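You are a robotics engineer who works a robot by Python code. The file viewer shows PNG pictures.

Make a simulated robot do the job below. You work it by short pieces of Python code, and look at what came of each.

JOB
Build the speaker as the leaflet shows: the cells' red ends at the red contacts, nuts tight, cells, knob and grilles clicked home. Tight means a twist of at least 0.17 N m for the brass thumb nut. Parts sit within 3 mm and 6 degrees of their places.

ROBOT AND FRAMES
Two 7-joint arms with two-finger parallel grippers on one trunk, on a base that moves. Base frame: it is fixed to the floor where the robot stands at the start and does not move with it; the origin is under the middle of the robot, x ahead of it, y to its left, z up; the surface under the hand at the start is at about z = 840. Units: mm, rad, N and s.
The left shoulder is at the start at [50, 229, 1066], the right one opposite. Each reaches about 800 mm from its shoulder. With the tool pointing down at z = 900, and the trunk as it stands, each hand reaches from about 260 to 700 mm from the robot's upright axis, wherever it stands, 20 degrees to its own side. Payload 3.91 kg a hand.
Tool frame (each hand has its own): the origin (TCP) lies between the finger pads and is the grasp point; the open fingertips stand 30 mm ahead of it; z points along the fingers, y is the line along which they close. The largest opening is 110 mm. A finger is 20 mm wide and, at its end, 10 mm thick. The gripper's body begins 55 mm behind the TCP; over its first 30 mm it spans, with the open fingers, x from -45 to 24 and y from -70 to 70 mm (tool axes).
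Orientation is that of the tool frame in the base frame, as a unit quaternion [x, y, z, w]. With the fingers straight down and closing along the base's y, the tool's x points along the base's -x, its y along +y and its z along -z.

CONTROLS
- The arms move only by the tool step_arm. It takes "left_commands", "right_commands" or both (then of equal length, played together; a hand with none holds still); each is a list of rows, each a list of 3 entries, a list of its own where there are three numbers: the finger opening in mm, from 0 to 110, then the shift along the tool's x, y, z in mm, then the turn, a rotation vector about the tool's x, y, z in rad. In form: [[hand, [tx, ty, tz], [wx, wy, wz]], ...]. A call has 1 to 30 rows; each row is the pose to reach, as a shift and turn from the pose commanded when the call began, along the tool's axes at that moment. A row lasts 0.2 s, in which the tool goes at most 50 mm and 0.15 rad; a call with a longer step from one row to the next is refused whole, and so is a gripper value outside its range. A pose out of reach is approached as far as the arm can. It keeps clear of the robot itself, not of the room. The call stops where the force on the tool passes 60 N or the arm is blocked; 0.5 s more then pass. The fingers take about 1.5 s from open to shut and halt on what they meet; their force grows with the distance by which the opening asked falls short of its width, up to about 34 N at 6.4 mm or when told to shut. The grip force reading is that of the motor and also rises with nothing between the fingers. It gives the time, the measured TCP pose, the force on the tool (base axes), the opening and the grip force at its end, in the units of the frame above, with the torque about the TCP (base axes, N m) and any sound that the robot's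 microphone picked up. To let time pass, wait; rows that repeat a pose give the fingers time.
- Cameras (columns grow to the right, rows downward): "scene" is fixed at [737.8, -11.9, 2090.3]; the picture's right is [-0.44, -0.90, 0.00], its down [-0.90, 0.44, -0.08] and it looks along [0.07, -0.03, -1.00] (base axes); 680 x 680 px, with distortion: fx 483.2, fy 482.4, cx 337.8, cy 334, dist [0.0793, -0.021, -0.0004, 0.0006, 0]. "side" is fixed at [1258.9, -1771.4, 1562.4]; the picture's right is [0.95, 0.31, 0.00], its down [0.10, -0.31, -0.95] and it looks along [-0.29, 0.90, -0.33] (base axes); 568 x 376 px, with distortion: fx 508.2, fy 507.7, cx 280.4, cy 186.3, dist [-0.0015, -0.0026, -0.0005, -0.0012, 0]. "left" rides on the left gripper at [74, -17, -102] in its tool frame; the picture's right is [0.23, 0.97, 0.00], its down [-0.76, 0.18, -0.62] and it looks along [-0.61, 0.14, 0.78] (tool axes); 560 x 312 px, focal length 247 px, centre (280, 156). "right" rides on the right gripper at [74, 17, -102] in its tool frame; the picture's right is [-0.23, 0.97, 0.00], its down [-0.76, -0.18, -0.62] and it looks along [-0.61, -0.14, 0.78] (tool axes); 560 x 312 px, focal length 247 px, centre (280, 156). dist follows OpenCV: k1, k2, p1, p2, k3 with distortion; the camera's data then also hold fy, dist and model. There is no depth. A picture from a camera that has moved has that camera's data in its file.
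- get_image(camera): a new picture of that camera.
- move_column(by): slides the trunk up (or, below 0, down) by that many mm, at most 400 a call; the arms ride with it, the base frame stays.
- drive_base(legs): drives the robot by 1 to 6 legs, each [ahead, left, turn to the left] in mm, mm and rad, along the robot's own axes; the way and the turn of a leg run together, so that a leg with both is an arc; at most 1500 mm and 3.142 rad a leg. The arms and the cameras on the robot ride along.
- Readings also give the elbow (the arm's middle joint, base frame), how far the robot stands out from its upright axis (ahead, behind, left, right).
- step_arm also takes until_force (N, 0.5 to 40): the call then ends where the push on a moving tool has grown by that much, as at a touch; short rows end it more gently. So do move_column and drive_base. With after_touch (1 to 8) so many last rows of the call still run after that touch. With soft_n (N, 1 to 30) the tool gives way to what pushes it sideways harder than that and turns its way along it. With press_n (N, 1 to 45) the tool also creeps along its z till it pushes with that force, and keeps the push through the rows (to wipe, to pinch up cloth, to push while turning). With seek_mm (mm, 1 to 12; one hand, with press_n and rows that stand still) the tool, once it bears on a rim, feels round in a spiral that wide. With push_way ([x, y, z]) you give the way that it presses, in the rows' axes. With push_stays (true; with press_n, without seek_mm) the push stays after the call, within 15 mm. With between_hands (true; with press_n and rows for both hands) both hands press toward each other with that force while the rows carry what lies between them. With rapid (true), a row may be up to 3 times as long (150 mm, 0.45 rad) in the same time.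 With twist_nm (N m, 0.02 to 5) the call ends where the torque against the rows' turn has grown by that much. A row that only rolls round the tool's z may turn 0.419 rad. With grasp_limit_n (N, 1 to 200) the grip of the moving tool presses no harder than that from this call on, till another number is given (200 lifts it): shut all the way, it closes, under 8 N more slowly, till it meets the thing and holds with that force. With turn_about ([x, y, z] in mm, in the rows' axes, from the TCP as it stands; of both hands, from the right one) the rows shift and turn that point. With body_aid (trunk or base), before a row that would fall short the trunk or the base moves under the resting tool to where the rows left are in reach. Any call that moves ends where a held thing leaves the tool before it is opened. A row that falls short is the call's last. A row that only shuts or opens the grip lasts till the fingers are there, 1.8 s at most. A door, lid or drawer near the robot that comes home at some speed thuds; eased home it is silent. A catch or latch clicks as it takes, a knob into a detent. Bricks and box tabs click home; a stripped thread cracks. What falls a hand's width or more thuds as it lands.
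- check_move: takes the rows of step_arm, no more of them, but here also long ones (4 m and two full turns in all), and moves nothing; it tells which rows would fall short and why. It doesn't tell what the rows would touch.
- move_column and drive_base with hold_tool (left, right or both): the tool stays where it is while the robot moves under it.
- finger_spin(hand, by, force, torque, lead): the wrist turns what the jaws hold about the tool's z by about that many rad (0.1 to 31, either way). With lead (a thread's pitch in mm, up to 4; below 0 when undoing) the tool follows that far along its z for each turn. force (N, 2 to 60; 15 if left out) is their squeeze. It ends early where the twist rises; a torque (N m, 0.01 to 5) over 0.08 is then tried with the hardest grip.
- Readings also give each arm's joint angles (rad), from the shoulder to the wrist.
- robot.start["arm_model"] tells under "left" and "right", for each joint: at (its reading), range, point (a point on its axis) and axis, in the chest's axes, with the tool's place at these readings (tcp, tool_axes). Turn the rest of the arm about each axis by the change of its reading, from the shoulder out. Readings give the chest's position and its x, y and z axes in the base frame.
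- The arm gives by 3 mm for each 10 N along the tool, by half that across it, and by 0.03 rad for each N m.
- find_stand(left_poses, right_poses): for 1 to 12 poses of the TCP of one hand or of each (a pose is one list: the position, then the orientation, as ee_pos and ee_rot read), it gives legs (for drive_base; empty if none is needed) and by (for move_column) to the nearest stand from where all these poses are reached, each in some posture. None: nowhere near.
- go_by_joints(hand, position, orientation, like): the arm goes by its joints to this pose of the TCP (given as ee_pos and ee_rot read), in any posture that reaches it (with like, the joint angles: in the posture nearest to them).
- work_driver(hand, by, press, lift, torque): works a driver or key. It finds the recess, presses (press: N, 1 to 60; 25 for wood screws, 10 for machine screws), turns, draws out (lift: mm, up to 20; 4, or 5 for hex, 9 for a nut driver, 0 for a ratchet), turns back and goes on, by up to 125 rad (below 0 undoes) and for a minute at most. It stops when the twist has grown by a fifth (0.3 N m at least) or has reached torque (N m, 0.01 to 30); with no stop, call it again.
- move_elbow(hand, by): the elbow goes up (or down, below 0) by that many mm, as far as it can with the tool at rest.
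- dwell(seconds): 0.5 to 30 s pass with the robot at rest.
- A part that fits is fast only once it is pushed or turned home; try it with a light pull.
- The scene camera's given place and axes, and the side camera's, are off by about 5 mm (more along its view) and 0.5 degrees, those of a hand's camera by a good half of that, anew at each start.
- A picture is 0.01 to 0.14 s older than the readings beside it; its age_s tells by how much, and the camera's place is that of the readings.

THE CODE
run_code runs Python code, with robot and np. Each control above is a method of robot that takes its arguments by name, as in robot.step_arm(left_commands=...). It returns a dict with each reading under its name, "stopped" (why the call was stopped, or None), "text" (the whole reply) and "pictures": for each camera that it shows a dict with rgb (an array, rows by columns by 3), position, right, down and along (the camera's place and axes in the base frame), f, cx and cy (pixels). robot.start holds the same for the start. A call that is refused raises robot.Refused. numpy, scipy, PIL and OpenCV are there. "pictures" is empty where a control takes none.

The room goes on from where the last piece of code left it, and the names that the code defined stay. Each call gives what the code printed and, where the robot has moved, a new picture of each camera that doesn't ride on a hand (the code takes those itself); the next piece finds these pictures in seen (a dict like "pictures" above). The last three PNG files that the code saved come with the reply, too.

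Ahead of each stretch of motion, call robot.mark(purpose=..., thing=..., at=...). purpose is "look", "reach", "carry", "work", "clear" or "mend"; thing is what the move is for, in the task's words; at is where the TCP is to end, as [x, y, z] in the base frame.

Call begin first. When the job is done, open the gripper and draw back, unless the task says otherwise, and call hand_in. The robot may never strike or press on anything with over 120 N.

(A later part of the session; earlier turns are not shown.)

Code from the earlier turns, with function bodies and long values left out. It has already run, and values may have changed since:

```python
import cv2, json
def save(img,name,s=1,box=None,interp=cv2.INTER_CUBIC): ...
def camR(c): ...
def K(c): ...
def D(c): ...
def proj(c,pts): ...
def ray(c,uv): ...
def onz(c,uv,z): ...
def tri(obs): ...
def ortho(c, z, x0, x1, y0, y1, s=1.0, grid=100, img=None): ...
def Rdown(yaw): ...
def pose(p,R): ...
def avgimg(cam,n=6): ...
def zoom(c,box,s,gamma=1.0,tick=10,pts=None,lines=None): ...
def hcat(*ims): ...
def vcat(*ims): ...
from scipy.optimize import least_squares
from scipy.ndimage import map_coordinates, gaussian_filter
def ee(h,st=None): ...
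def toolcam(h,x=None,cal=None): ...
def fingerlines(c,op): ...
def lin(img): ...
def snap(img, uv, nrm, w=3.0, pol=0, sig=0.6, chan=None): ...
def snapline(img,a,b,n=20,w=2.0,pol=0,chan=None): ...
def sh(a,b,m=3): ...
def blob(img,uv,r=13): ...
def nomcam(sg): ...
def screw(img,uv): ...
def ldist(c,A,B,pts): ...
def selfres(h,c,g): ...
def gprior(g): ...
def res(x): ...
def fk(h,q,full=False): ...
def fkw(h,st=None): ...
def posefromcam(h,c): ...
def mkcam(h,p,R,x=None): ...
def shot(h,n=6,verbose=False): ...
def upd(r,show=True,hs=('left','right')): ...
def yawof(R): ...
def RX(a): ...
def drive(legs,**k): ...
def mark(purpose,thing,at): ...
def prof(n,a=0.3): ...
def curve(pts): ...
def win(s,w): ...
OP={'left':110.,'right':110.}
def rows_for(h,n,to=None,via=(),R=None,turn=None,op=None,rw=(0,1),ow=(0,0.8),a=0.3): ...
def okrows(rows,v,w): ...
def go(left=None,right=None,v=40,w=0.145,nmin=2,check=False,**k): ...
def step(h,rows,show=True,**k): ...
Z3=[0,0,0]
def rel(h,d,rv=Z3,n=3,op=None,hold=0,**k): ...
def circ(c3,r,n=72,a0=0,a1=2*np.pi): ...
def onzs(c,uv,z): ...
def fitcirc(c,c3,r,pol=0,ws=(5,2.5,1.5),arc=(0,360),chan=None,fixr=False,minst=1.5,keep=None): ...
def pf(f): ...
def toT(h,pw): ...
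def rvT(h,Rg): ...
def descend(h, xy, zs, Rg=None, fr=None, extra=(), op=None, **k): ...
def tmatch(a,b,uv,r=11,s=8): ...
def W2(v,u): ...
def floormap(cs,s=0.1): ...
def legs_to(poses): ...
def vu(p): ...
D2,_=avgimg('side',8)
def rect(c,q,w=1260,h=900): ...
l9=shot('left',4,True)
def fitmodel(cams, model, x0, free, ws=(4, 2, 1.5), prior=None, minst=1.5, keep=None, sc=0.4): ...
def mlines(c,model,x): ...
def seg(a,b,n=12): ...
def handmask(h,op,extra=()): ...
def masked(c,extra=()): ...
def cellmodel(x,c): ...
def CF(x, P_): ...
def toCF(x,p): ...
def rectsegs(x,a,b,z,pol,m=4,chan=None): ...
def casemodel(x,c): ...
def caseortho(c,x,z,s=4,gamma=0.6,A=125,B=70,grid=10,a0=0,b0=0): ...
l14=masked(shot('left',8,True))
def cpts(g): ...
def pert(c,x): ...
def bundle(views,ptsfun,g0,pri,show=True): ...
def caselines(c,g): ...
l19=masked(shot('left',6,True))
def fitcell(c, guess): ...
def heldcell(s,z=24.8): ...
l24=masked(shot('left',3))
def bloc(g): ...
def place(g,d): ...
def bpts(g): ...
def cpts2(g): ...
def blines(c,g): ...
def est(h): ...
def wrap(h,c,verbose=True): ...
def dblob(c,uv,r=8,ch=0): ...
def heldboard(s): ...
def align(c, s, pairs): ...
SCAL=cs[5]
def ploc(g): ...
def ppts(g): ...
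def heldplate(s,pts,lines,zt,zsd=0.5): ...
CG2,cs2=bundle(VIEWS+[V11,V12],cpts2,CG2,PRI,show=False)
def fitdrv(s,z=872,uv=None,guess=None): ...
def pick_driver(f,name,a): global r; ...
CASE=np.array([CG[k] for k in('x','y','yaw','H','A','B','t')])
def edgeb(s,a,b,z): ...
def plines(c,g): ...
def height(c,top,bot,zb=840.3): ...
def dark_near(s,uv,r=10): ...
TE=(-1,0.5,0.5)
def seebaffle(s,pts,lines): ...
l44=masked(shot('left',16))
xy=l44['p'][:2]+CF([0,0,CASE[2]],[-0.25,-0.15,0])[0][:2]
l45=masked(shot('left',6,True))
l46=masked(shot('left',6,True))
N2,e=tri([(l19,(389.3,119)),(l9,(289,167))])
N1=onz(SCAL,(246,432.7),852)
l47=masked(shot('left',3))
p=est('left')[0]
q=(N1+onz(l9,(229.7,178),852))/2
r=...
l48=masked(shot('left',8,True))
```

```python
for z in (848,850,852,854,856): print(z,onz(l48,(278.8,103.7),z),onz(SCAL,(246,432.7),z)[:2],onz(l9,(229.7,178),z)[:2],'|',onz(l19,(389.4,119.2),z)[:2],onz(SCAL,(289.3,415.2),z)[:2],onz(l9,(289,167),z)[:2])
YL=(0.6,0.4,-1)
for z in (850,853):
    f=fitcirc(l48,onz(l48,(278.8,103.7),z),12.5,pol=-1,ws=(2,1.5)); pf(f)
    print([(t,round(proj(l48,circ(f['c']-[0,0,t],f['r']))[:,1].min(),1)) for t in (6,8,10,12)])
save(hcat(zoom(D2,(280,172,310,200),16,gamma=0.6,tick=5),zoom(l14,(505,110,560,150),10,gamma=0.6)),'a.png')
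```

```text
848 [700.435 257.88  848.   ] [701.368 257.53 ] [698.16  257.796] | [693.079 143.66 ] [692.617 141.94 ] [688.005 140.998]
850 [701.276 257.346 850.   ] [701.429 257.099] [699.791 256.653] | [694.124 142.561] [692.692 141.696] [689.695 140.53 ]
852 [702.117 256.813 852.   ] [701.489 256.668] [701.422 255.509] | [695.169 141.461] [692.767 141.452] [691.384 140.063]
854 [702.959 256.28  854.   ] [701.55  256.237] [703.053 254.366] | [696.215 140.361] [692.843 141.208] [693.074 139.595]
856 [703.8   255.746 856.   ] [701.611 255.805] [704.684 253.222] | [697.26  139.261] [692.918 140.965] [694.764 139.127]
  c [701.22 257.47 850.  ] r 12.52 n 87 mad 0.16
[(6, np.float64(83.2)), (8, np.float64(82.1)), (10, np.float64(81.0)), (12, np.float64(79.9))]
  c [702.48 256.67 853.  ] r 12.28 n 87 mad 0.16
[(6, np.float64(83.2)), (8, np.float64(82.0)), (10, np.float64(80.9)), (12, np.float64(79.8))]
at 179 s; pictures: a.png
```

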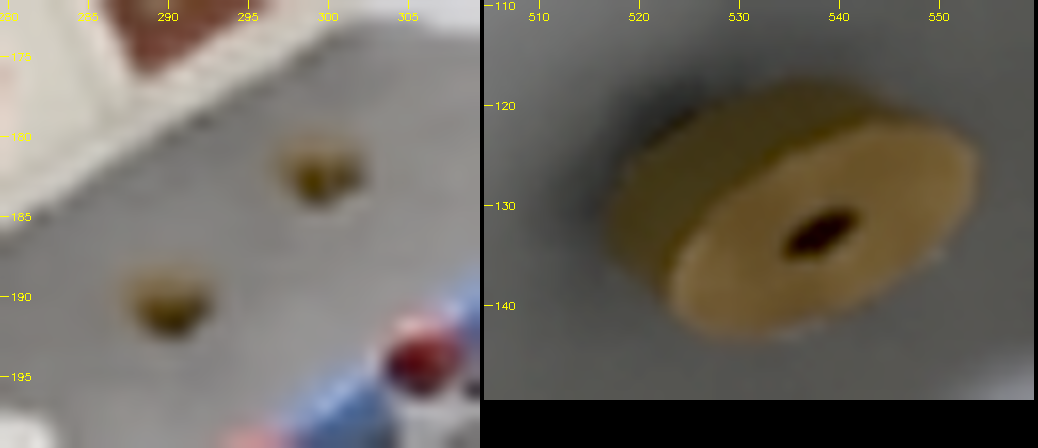

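```python
N1,e=tri([(l48,(278.8,103.7)),(cs2[0],(538,132.8))]); print(N1,e)
ZN=float(np.clip(N1[2],850,854))
def nuthole(s,z,guess=None):
    im=s['rgb'].astype(float); y=((im[...,0]-im[...,2])>0.33*im[...,0])&(im[...,1]>0.6*im[...,0])&(im[...,0]>25)
    n,lab,stt,cen=cv2.connectedComponentsWithStats(y.astype(np.uint8)); e=proj(s,[*(s['p'] if guess is None else guess)[:2],z])[0]
    i=min([k for k in range(1,n) if stt[k,4]>200],key=lambda k:np.linalg.norm(cen[k]-e))
    u,v=np.round(cen[i]).astype(int); g=gaussian_filter(im[...,0],1.5)[v-6:v+7,u-6:u+7]; j,k=np.unravel_index(g.argmin(),g.shape)
    uv=dblob(s,(u-6+k,v-6+j),9,0); return onz(s,uv,z),uv
def pick_nut(s,name,stud,yaw):
    global r
    q,uv=nuthole(s,ZN); print(q,uv)
    r=descend('left',q,[s['p'][2]-5,888,880,ZN+23,ZN+21],RX(yaw),until_force=4)
    s0=masked(shot('left',3)); q,uv=nuthole(s0,ZN); print(toT('left',q))
    if not(r['stopped'] is None and np.linalg.norm(toT('left',q)[:2])<3): save(s0['rgb'],'a.png',2); return None
    d=toT('left',q)
    r=step('left',[[14,(d[0] if abs(d[0])>0.5 else 0,0,0),Z3]],grasp_limit_n=20)
    if r['left_opening']>27: r=step('left',[[14,Z3,Z3]]*3)
    s1=masked(shot('left',3))
    if not 22<r['left_opening']<26: save(s1['rgb'],'a.png',2); return None
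    p=s1['p']
    mark('carry',name,[stud[0],stud[1],957])
    return s1
SF=CF(CASE,[93.5,0.6,926.3])[0]; SN=CF(CASE,[-94.3,0.8,926.3])[0]
l49=pick_nut(l48,'thumb nut',SF,np.radians(-45))
if l49 is not None:
    p=l49['p']
    r=go(left=dict(to=[SF[0],SF[1],992],via=[[p[0],p[1],990],[SF[0]-25,SF[1]-8,1005]],R=RX(np.radians(-50))),v=38)
    l50=masked(shot('left',8,True))
    print(proj(l50,SF))
    save(hcat(zoom(l50,(220,50,340,170),7,gamma=0.7),zoom(l49,(240,85,320,165),6,gamma=0.7)),'a.png')
    save(l50['rgb'],'b.png',2)
```

```text
[702.005 257.54  851.355] [array([-0.8,  0.2]), array([ 0.5, -0.5])]
[701.589 257.071 851.355] (np.float64(278.8914994140053), np.float64(104.04752050981541))
t=181.0 stopped: None | left joints allow a turn about the tool's z of: [3.316, -2.618]
   left [700.7 257.3 872.5] yaw -45.4 zax [ 0.001 -0.002] F [0.4, -0.5, -0.8] T [0.01, 0.0, -0.02] op 44.3 gf 0.0 
      q [1.602, 0.304, -1.665, 0.935, 1.646, -1.522, 0.391] elb [833.1, -10.4, 1075.1]
[ 0.284 -0.085 21.094]
t=182.3 stopped: None | left joints allow a turn about the tool's z of: [3.316, -2.618]
   left [700.6 256.9 872.3] yaw -45.3 zax [0.004 0.005] F [-0.7, 0.3, -0.4] T [0.01, 0.03, -0.01] op 23.5 gf 19.2 
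      q [1.6, 0.309, -1.662, 0.939, 1.648, -1.518, 0.391] elb [830.3, -14.5, 1077.6]
t=185.5 stopped: None | left joints allow a turn about the tool's z of: [4.014, -1.92]
   left [1000.2  359.1  990.7] yaw -50.1 zax [-0.     0.001] F [0.3, -1.1, -0.5] T [0.01, 0.02, 0.02] op 23.5 gf 19.4 
      q [1.848, -0.051, -1.536, 1.375, 1.838, -1.642, 1.121] elb [895.3, 76.6, 1152.1]
left fused [999.971 358.7   991.264] yaw -50.09 [-0.     0.001]
[[280.602  97.317]]
at 186 s; pictures: scene, side, a.png, b.png
```

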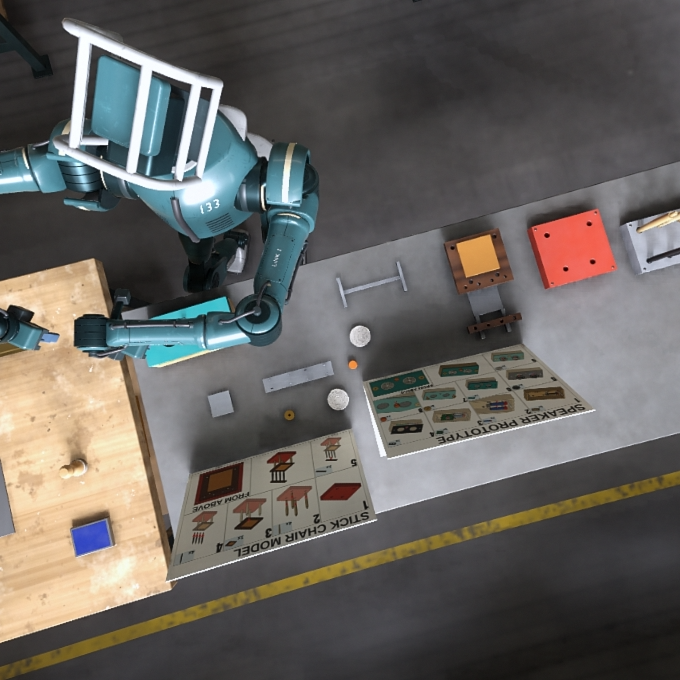

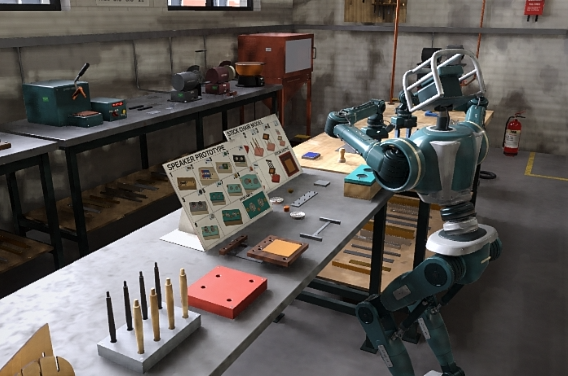

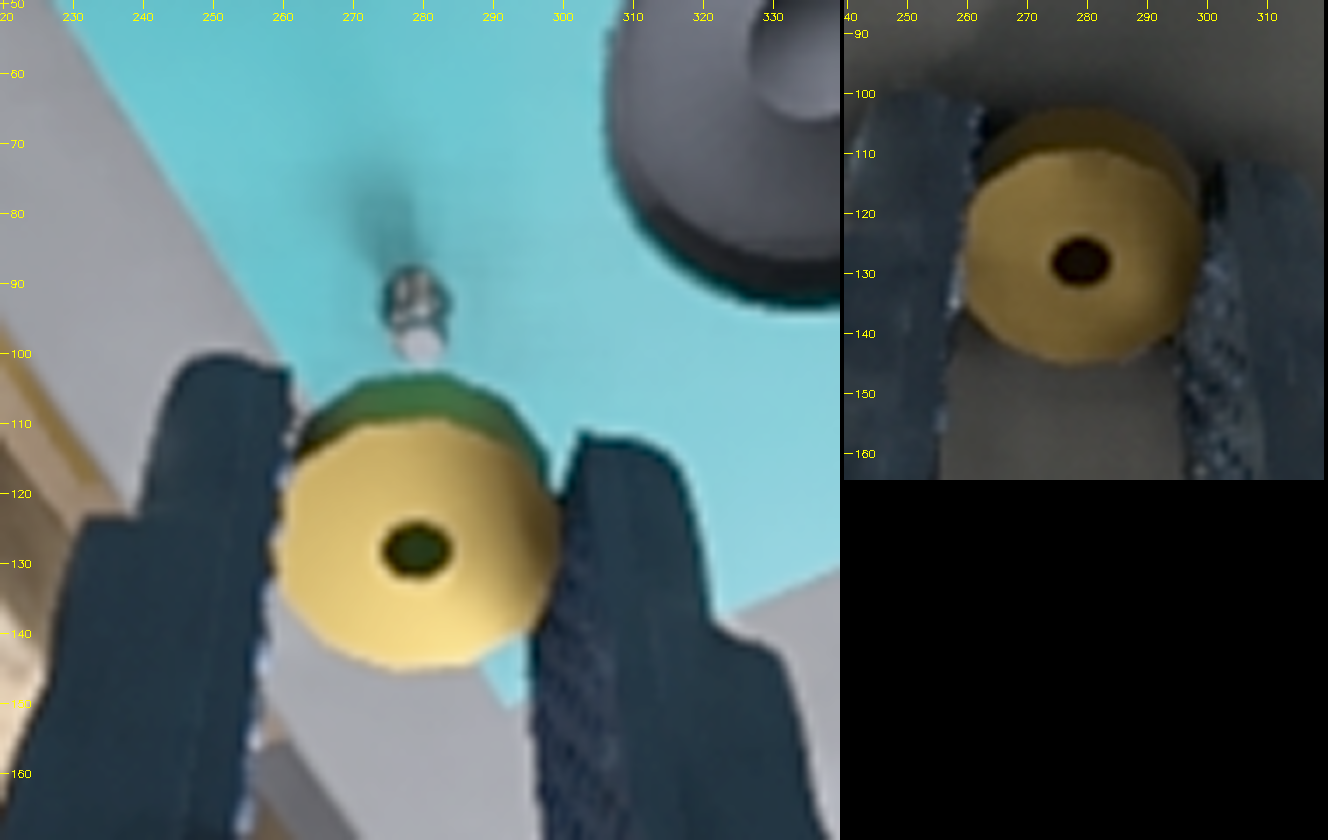

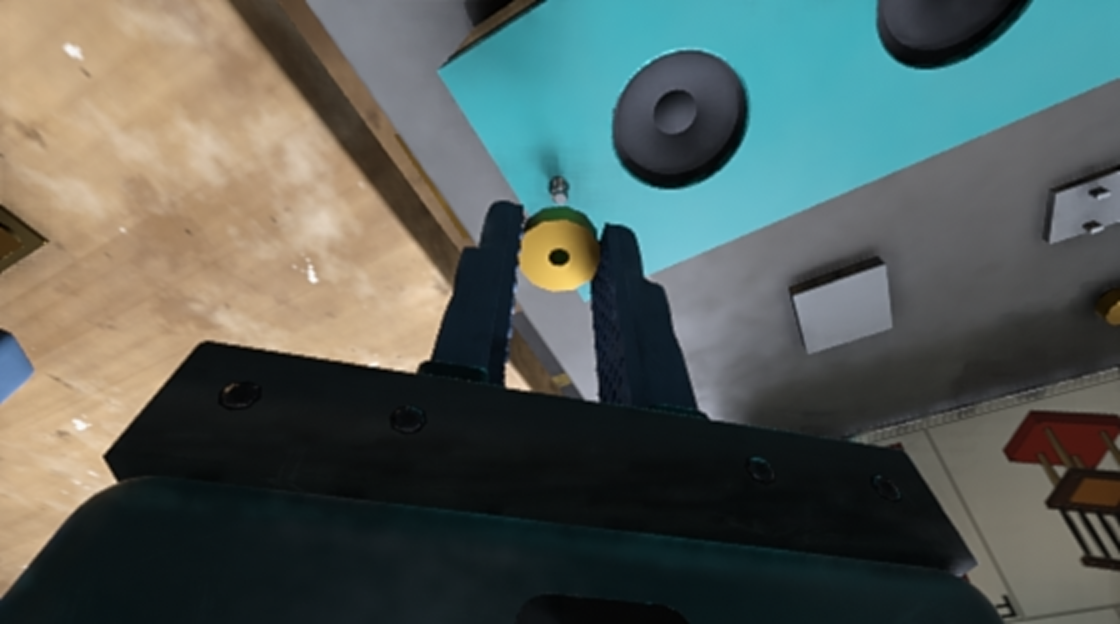

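```python
def lidmodel(x,c):
    return rectsegs(x,110.15,55,x[3],0,chan=TE)
LID=np.array([*CF(CASE,[-0.4,0.9,0])[0][:2],CASE[2],915.4])
def disc(r,z0,z1): return np.r_[circ([0,0,z0],r,16),circ([0,0,z1],r,16)]
def seelid(s,extra=(),ws=(4,2,1.5)):
    masked(s,extra)
    x,mad,n=fitmodel([s],lidmodel,LID,[0,1,2,3],ws=ws,minst=4,prior=lambda x:[(x[3]-LID[3])*0.3])
    print('lid',toCF(CASE,[x[0],x[1],x[3]]),'yaw %.2f'%np.degrees(x[2]),'mad %.2f'%mad,n); return x
x50=seelid(l50,[disc(15,19,33)])
st=onz(l50,(279.5,98.8),x50[3]+11); sb=onz(l50,(278.9,92.3),x50[3]); print('stud in lid frame',toCF(x50,st),toCF(x50,sb))
nut=toT('left',onz(l50,(279.1,128.1),l50['p'][2]-21)); print('nut',nut)
SFL=toCF(x50,st)
xy,Rg=align(l50,l50,[(np.r_[nut[:2],31],st)])
r=descend('left',xy,[987,979,970,964,961],Rg,until_force=2.5)
l51=shot('left',6,True); x51=seelid(l51,[disc(15,19,33)])
print('stud in tool',toT('left',CF(x51,[SFL[0],SFL[1],x51[3]+11])[0]))
save(zoom(l51,(160,0,560,220),3,lines=mlines(l51,lidmodel,x51),tick=20),'a.png')
```

```text
lid [  0.809   1.002 917.623] yaw 81.23 mad 0.00 46
stud in lid frame [ 93.436  -0.297 928.623] [ 93.806   0.02  917.623]
nut [-0.25  0.35 21.  ]
align: shift [-0.983  0.528] dyaw 0.00 resid [[0.0, 0.0]]
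t=187.1 stopped: None | left joints allow a turn about the tool's z of: [4.014, -1.92]
   left [997.8 359.6 960.5] yaw -50.1 zax [-0.002  0.001] F [0.2, 0.0, 0.1] T [0.02, -0.03, -0.02] op 23.5 gf 19.5 
      q [1.796, -0.045, -1.571, 1.4, 1.792, -1.599, 1.129] elb [890.1, 78.5, 1135.1]
left fused [997.674 359.31  960.668] yaw -50.10 [-0.002  0.001]
lid [  0.116   0.13  916.152] yaw 81.16 mad 0.12 42
stud in tool [ 0.614  0.383 33.515]
at 187 s; pictures: scene, side, a.png
```

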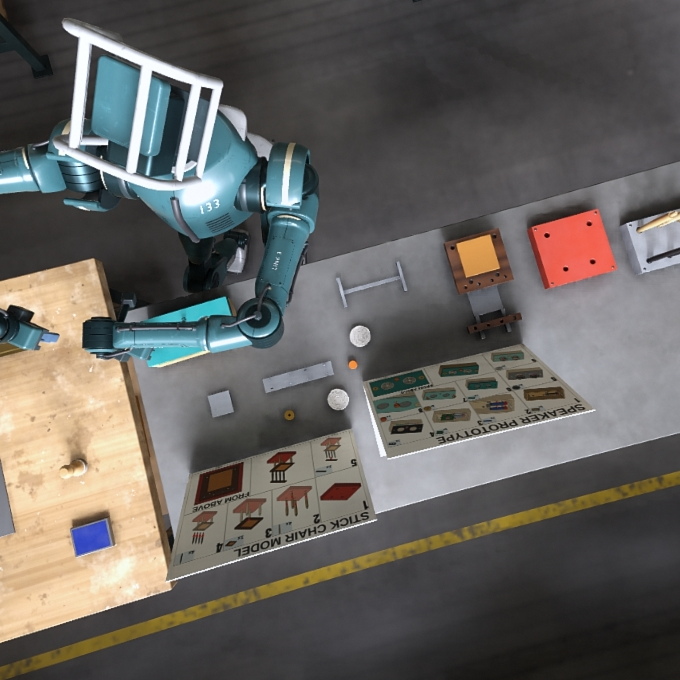

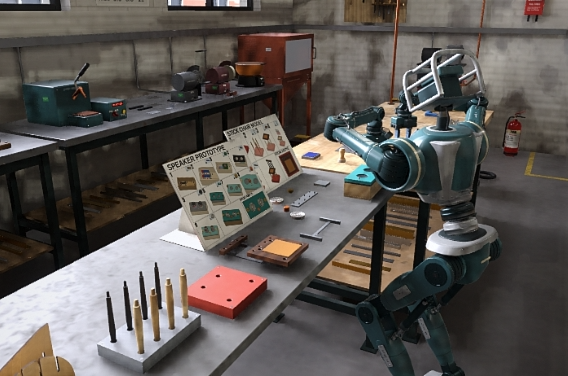

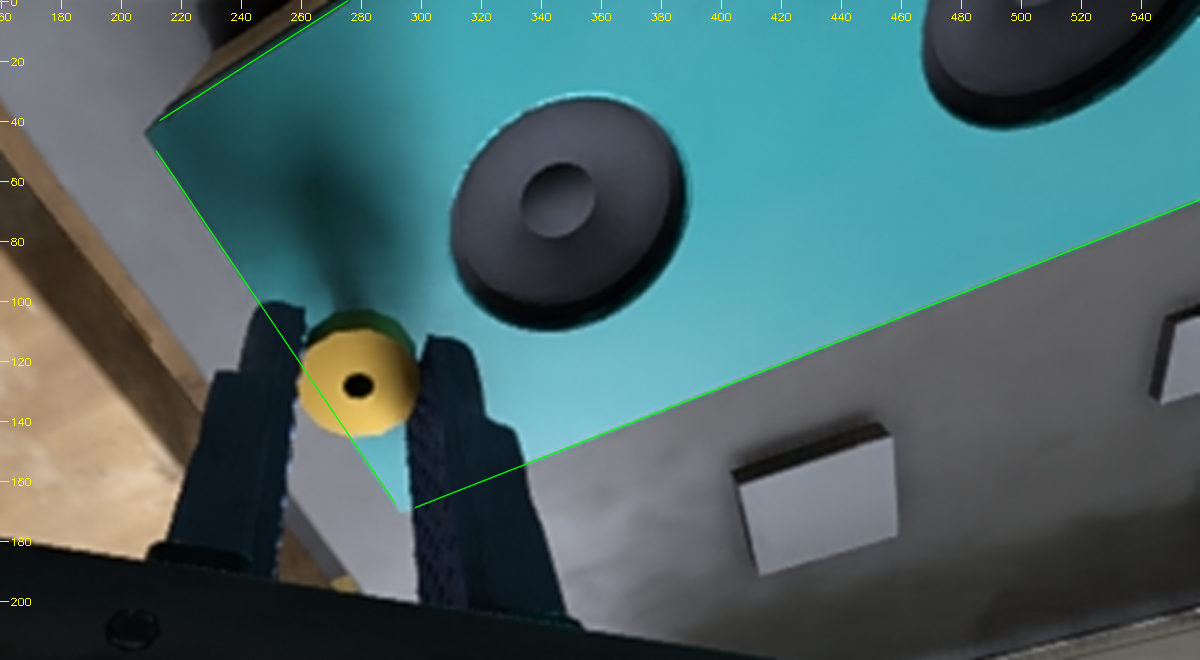

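```python
r=step('left',[[14,(0.6,0.05,z),Z3] for z in (0.3,1,2,3,4,5,6,7,8,9,10)],until_force=3)
l52=shot('left',6,True); x52=seelid(l52,[disc(15,19,33)])
print('stud in tool',toT('left',CF(x52,[SFL[0],SFL[1],x52[3]+11])[0]),tmatch(l51,l52,(279,128)))
save(hcat(zoom(l52,(240,85,320,165),8,gamma=0.7),zoom(l24,(335,70,395,145),8)),'a.png')
```

```text
t=189.4 stopped: stopped in row 9 (left hand): the force on the tool changed by as much as was asked; the commanded pose now lies on the row's line, as far along as the tool got | left joints allow a turn about the tool's z of: [4.014, -1.92] ; stopped in row 9 (left hand): the force on the tool changed by as much as was asked; the commanded pose now lies on the row's line, as far along as the tool got
   left [998.  359.4 954.5] yaw -50.2 zax [0.    0.001] F [0.2, 0.4, 0.4] T [-0.02, 0.03, 0.01] op 23.3 gf 18.5 
      q [1.785, -0.044, -1.576, 1.408, 1.784, -1.59, 1.133] elb [889.8, 80.4, 1129.6]
left fused [998.057 359.161 954.65 ] yaw -50.12 [-0.001  0.001]
lid [  0.53    0.137 916.736] yaw 81.05 mad 0.12 44
stud in tool [ 0.078  0.177 26.914] (array([0. , 0.5]), 0.9955480098724365)
at 189 s; pictures: scene, side, a.png
```

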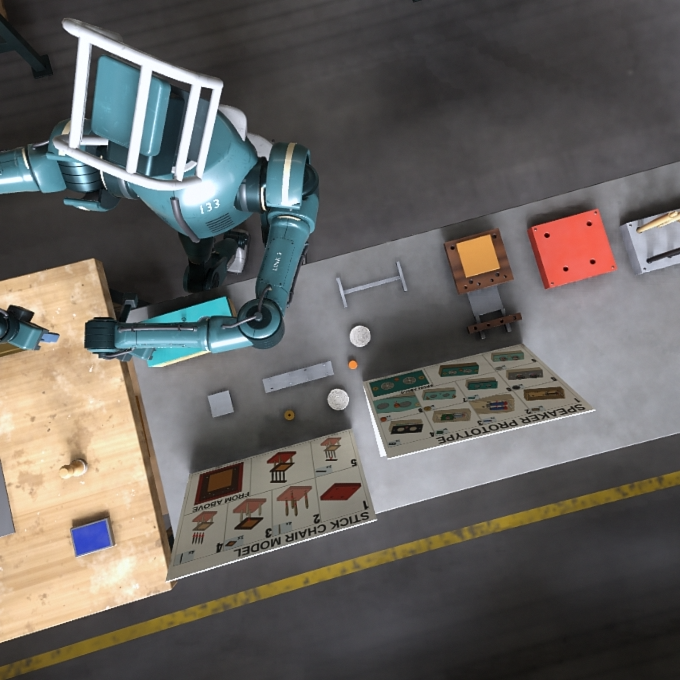

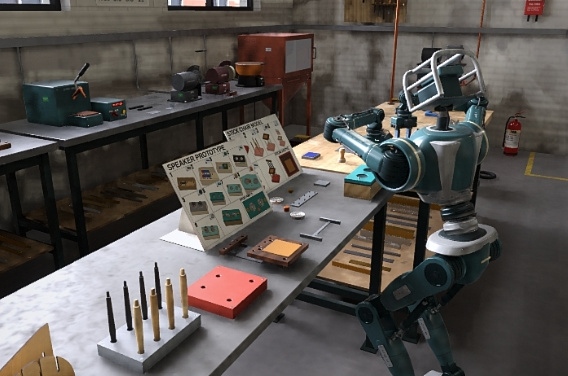

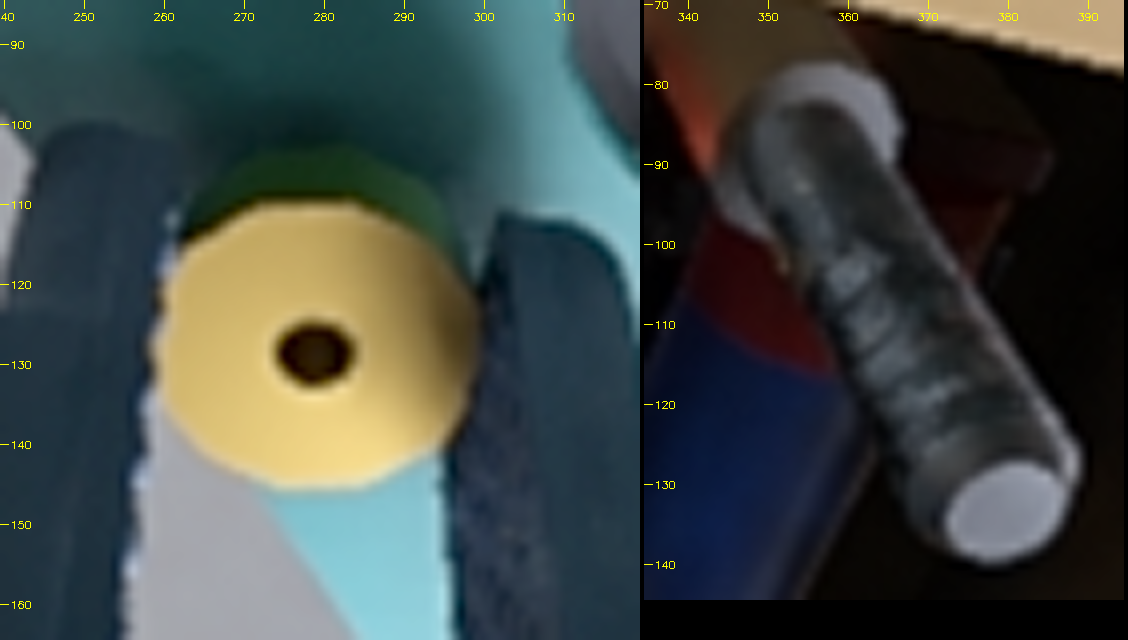

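```python
mark('work','thumb nut',[998,359.3,948])
r=upd(robot.finger_spin(hand='left',by=6.3,force=12,torque=0.06,lead=1.25))
OP['left']=r['left_opening']
l53=shot('left',6,True); x53=seelid(l53,[disc(15,19,36)])
def nutz(s,uv,axis):
    f=least_squares(lambda z:proj(s,[axis[0],axis[1],z[0]])[0]-uv,[930]); return f.x[0],f.fun
q,uv=nuthole(l52,933); print(nutz(l52,uv,CF(x52,SFL)[0]),x52[3])
q,uv=nuthole(l53,932); print(uv,nutz(l53,uv,CF(x53,SFL)[0]),x53[3])
save(hcat(zoom(l53,(220,75,340,175),6,gamma=0.7),l53['rgb']),'a.png')
```

```text
t=201.4 stopped: None | fingers rolled: 6.301 ; strokes: 3
   left [998.4 358.4 953.7] yaw 128.6 zax [-0.004 -0.   ] F [-0.4, 0.1, -0.2] T [-0.03, -0.02, 0.01] op 37.5 gf 0.0 
      q [1.518, -0.084, -1.267, 1.412, 1.463, -1.868, -2.012] elb [890.9, 94.6, 1061.3]
   right [1105.   534.6 1009.9] yaw 130.0 zax [-0.001 -0.001] F [-0.6, 0.3, 0.0] T [0.02, 0.01, -0.01] op 44.1 gf 0.0 
      q [2.29, 1.086, -2.03, 1.892, -1.21, 1.653, 1.065] elb [1402.0, 570.8, 1166.3]
left fused [998.573 357.994 954.036] yaw 128.64 [-0.004 -0.   ]
lid [  0.81    0.574 918.138] yaw 81.24 mad 0.11 50
(np.float64(934.8831999541148), array([-0.067, -0.   ])) 916.7360417024755
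(np.float64(278.17609489051097), np.float64(129.16491788321167)) (np.float64(936.4598927065923), array([1.718, 0.009])) 918.1379517370982
at 201 s; pictures: scene, side, a.png
```

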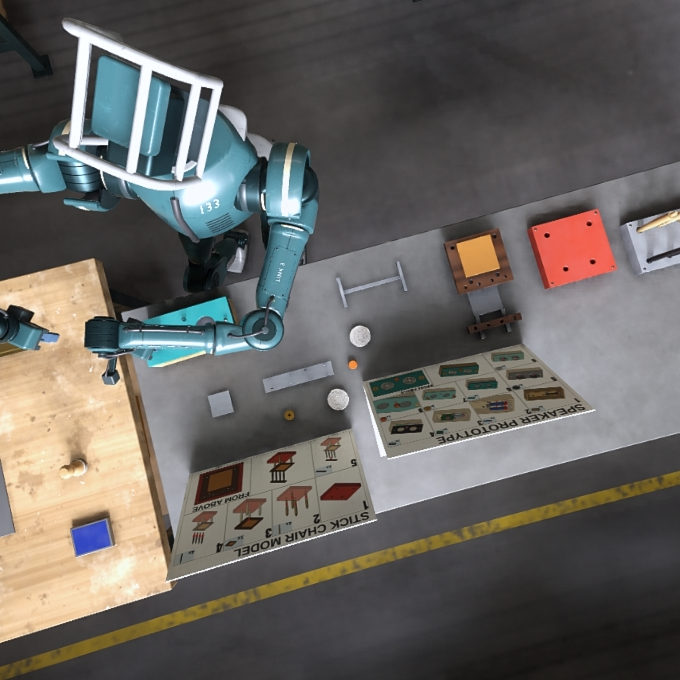

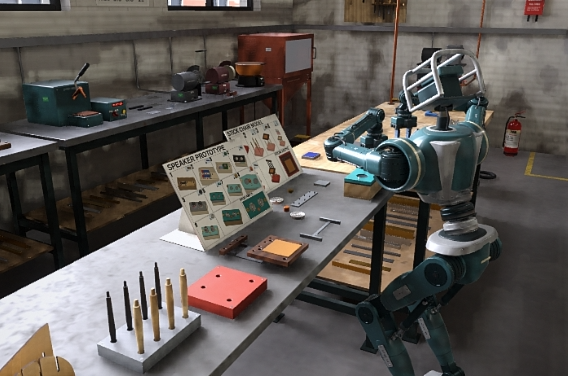

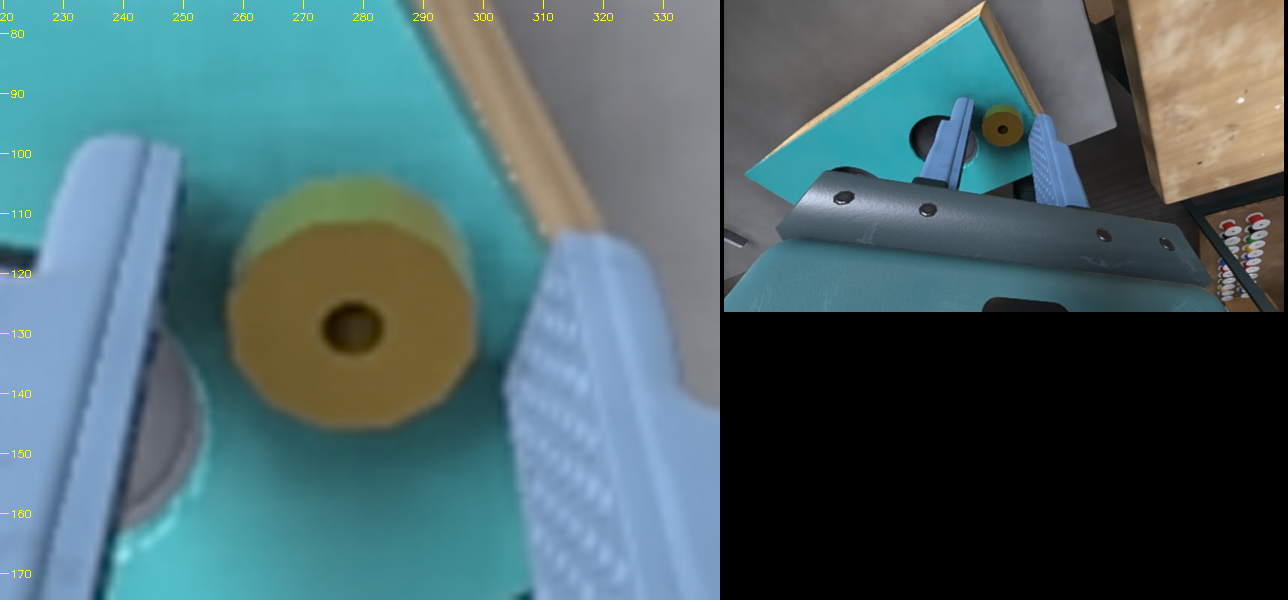

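```python
r=upd(robot.finger_spin(hand='left',by=31,force=12,torque=0.06,lead=1.0))
OP['left']=r['left_opening']
l54=shot('left',6,True); x54=seelid(l54,[disc(15,19,36)])
save(hcat(zoom(l54,(220,75,340,175),6,gamma=0.7),l54['rgb']),'a.png')
```

```text
t=257.3 stopped: the twist at the wrist rose to the torque asked for | fingers rolled: 19.443 ; strokes: 9 ; stopped: the twist at the wrist rose to the torque asked for
   left [998.9 357.8 950.7] yaw -108.7 zax [-0.009 -0.014] F [-0.4, 0.0, -0.5] T [-0.02, -0.04, -0.01] op 36.8 gf 0.0 
      q [1.395, -0.136, -1.131, 1.403, 1.299, -2.005, 0.099] elb [905.2, 98.7, 1025.2]
   right [1105.   534.6 1009.8] yaw 130.0 zax [-0.    -0.001] F [-0.9, 0.1, 0.4] T [-0.02, 0.03, 0.04] op 44.1 gf 0.0 
      q [2.29, 1.086, -2.03, 1.892, -1.21, 1.653, 1.065] elb [1402.0, 570.8, 1166.3]
left fused [998.45  358.021 950.767] yaw -108.67 [-0.009 -0.015]
lid [  0.227   0.863 917.088] yaw 81.19 mad 0.13 32
at 257 s; pictures: scene, side, a.png
```

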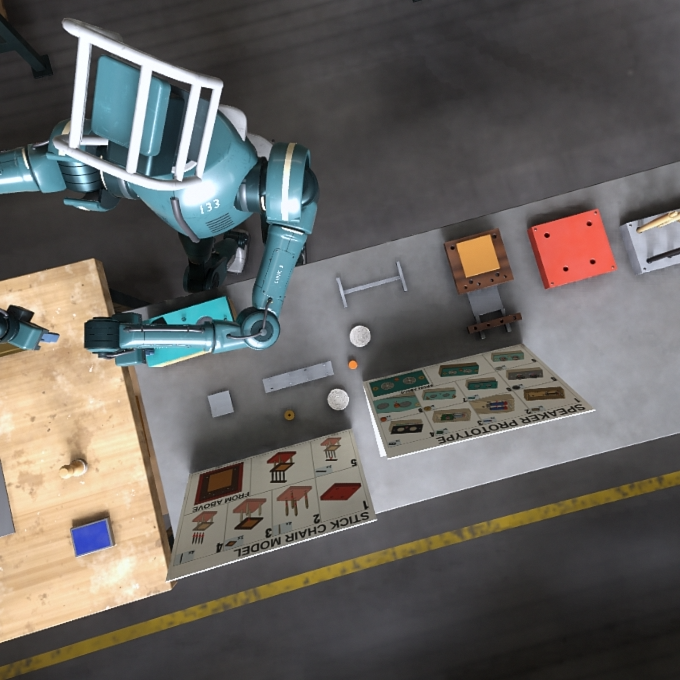

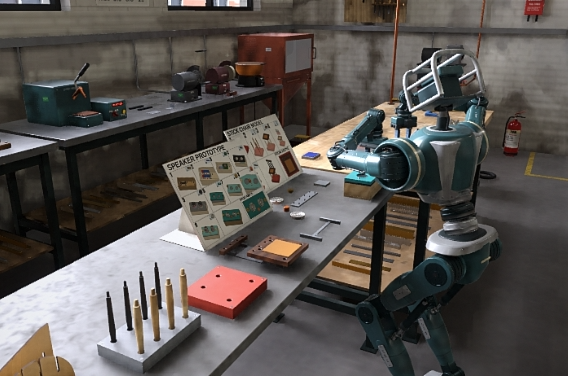

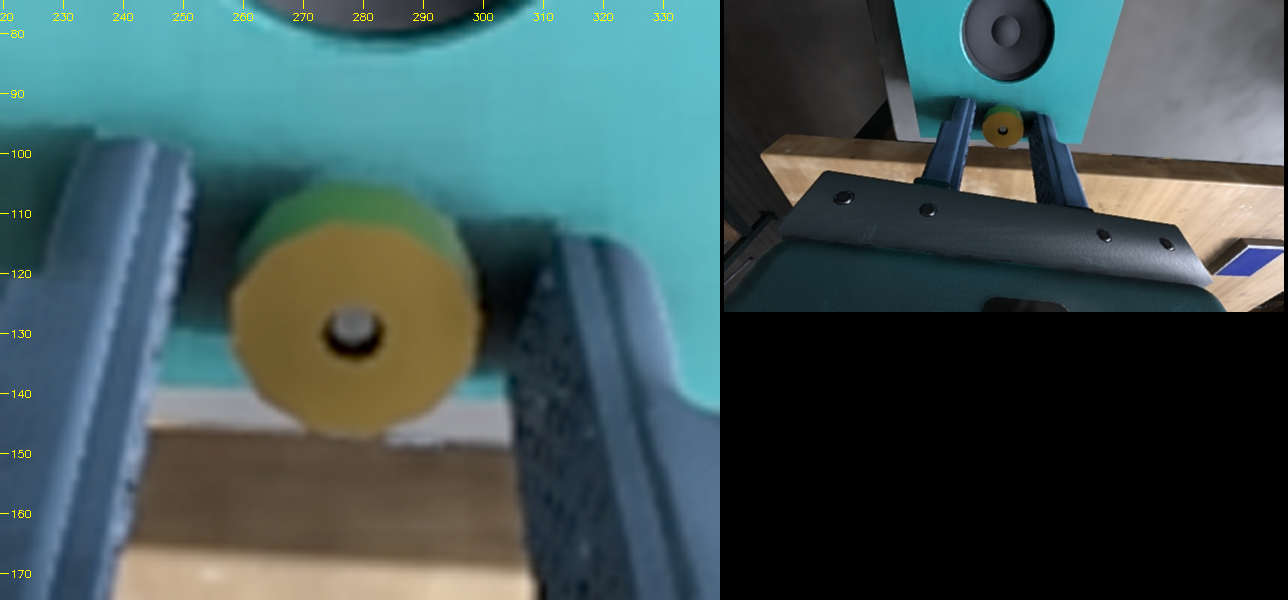

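```python
NF=l54['p']+l54['R'].apply([-0.7,-0.3,21]); print(NF)
N2=(onz(l19,(389.4,119.2),851.4)+onz(SCAL,(289.3,415.2),851.4))/2
p=est('left')[0]
mark('reach','second thumb nut',[N2[0],N2[1],872.5])
spec=dict(left=dict(to=[N2[0],N2[1],905],via=[[p[0],p[1],985],[p[0]-3,p[1]-2,1010],[N2[0]+10,N2[1]+8,990],[N2[0],N2[1],940]],R=RX(np.radians(-60)),op=44,ow=(0.2,1),rw=(0.1,0.85)),
          right=dict(to=[NF[0],NF[1],990],via=[[1050,440,1020]],R=RX(np.radians(130))))
r=go(**spec,v=38)
l55=masked(shot('left',6,True)); r15=masked(shot('right',6,True))
save(vcat(l55['rgb'],r15['rgb']),'a.png',2)
```

```text
[998.778 358.282 929.758]
t=261.1 stopped: None | left joints allow a turn about the tool's z of: [3.142, -2.793] ; right joints allow a turn about the tool's z of: [1.92, -4.538]
   left [693.7 140.8 904.3] yaw -60.2 zax [-0.     0.002] F [-0.2, -1.0, -0.5] T [-0.01, 0.02, 0.03] op 43.7 gf 0.2 
      q [1.648, 0.693, -1.595, 1.346, 1.623, -1.606, 0.157] elb [820.5, -130.2, 1079.7]
   right [998.9 357.9 990.5] yaw 130.1 zax [0.    0.001] F [1.3, 0.4, 0.0] T [0.02, 0.01, -0.01] op 44.1 gf 0.0 
      q [2.187, 0.534, -1.929, 1.864, -1.072, 1.417, 1.511] elb [1247.7, 521.0, 1218.3]
left fused [693.761 141.104 904.308] yaw -60.21 [-0.     0.003]
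right fused [999.112 357.679 990.848] yaw 129.99 [ 0. -0.]
at 261 s; pictures: scene, side, a.png
```

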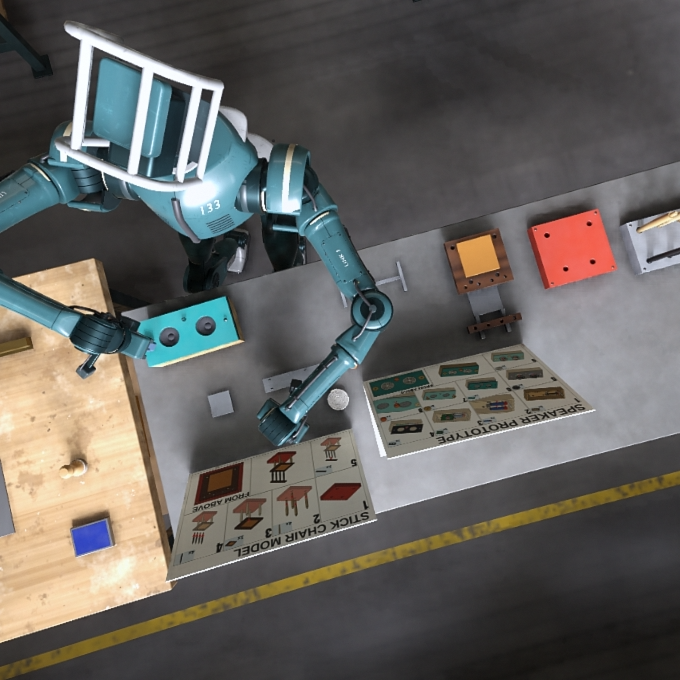

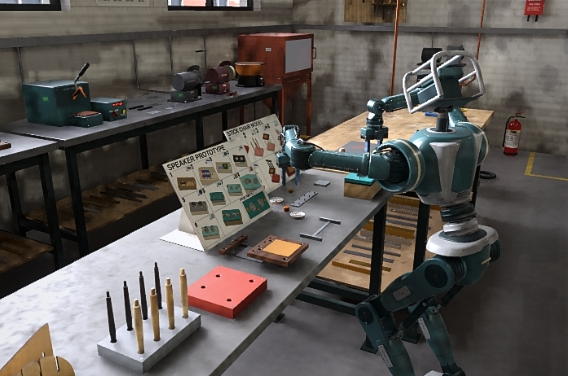

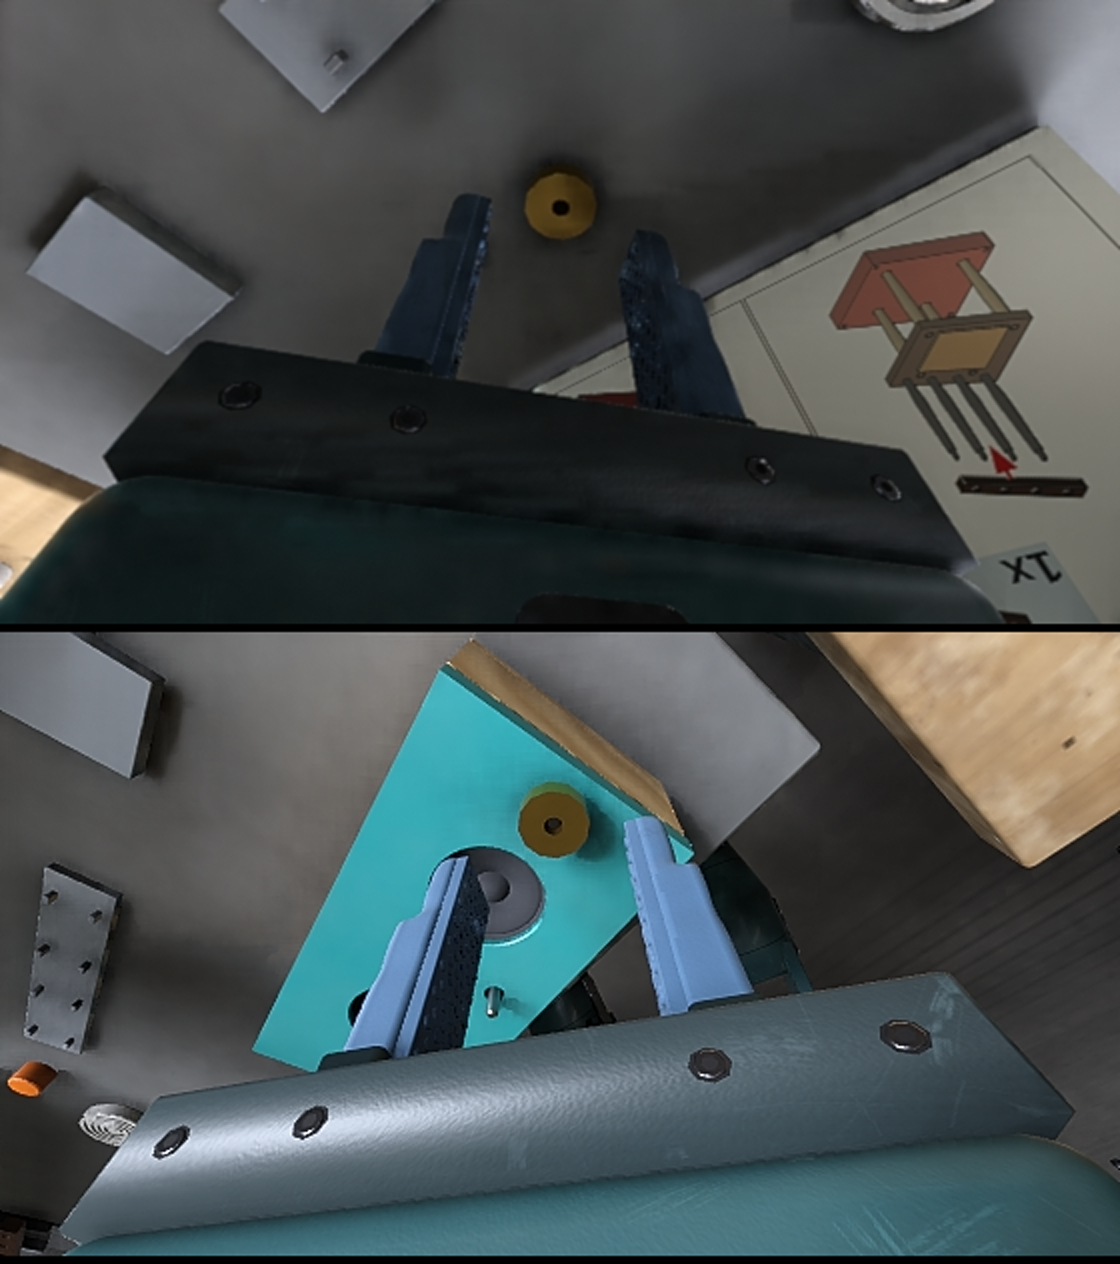

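```python
NFr=onz(r15,(276.7,96.7),929.7); print(NFr)
l56=pick_nut(l55,'second thumb nut',SN,np.radians(-60))
if l56 is not None:
    p=l56['p']; SN=CF(CASE,[-93.7,0.9,927.5])[0]
    r=go(left=dict(to=[SN[0],SN[1],993],via=[[p[0],p[1],990],[SN[0]-25,SN[1]-4,1005]],R=RX(np.radians(-60))),right=dict(to=[NFr[0],NFr[1],968],R=RX(np.radians(130)),op=40),v=38)
    l57=shot('left',8,True); r16=masked(shot('right',6,True))
    x57=seelid(l57,[disc(15,19,33)]); print(proj(l57,SN))
    save(hcat(zoom(l57,(230,60,330,160),7,gamma=0.7),zoom(r16,(235,65,325,155),7,gamma=0.7)),'a.png')
    save(zoom(l57,(0,0,560,260),2.4,lines=mlines(l57,lidmodel,x57),tick=20),'b.png')
```

```text
[999.925 356.547 929.7  ]
[692.949 140.865 851.355] (np.float64(280.03042763157896), np.float64(103.44770484449761))
t=262.9 stopped: None | left joints allow a turn about the tool's z of: [3.142, -2.793]
   left [693.8 141.3 872.7] yaw -59.8 zax [-0.003 -0.004] F [-0.6, 0.1, -0.6] T [-0.04, -0.01, 0.0] op 43.7 gf 0.0 
      q [1.592, 0.693, -1.606, 1.351, 1.587, -1.555, 0.169] elb [819.7, -131.3, 1065.1]
[-0.993  0.345 21.587]
t=264.3 stopped: None | left joints allow a turn about the tool's z of: [3.142, -2.793]
   left [692.8 141.9 872.8] yaw -59.8 zax [-0.003 -0.005] F [0.0, -0.1, 0.0] T [0.0, -0.01, 0.0] op 24.2 gf 20.2 
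      q [1.592, 0.689, -1.606, 1.346, 1.587, -1.557, 0.166] elb [818.2, -130.9, 1070.5]
t=267.1 stopped: None | left joints allow a turn about the tool's z of: [4.189, -2.618] ; right joints allow a turn about the tool's z of: [1.92, -4.538]
   left [970.6 172.7 993.5] yaw -59.7 zax [0.004 0.   ] F [-0.6, 0.5, -0.3] T [0.01, -0.01, -0.01] op 23.9 gf 20.3 
      q [1.868, 0.536, -1.456, 2.073, 1.927, -1.674, 1.084] elb [828.4, -90.6, 1144.0]
   right [999.5 356.7 967.2] yaw 130.0 zax [ 0.001 -0.001] F [-0.4, -0.4, -0.3] T [0.03, 0.05, -0.02] op 40.3 gf 0.1 
      q [2.154, 0.534, -1.953, 1.894, -1.112, 1.37, 1.534] elb [1244.1, 524.7, 1207.0]
left fused [970.274 172.603 993.343] yaw -59.66 [0.004 0.   ]
right fused [999.515 356.172 967.399] yaw 129.95 [ 0.001 -0.001]
lid [ -0.254   1.151 917.408] yaw 81.25 mad 0.12 67
[[278.395  96.02 ]]
at 267 s; pictures: scene, side, a.png, b.png
```

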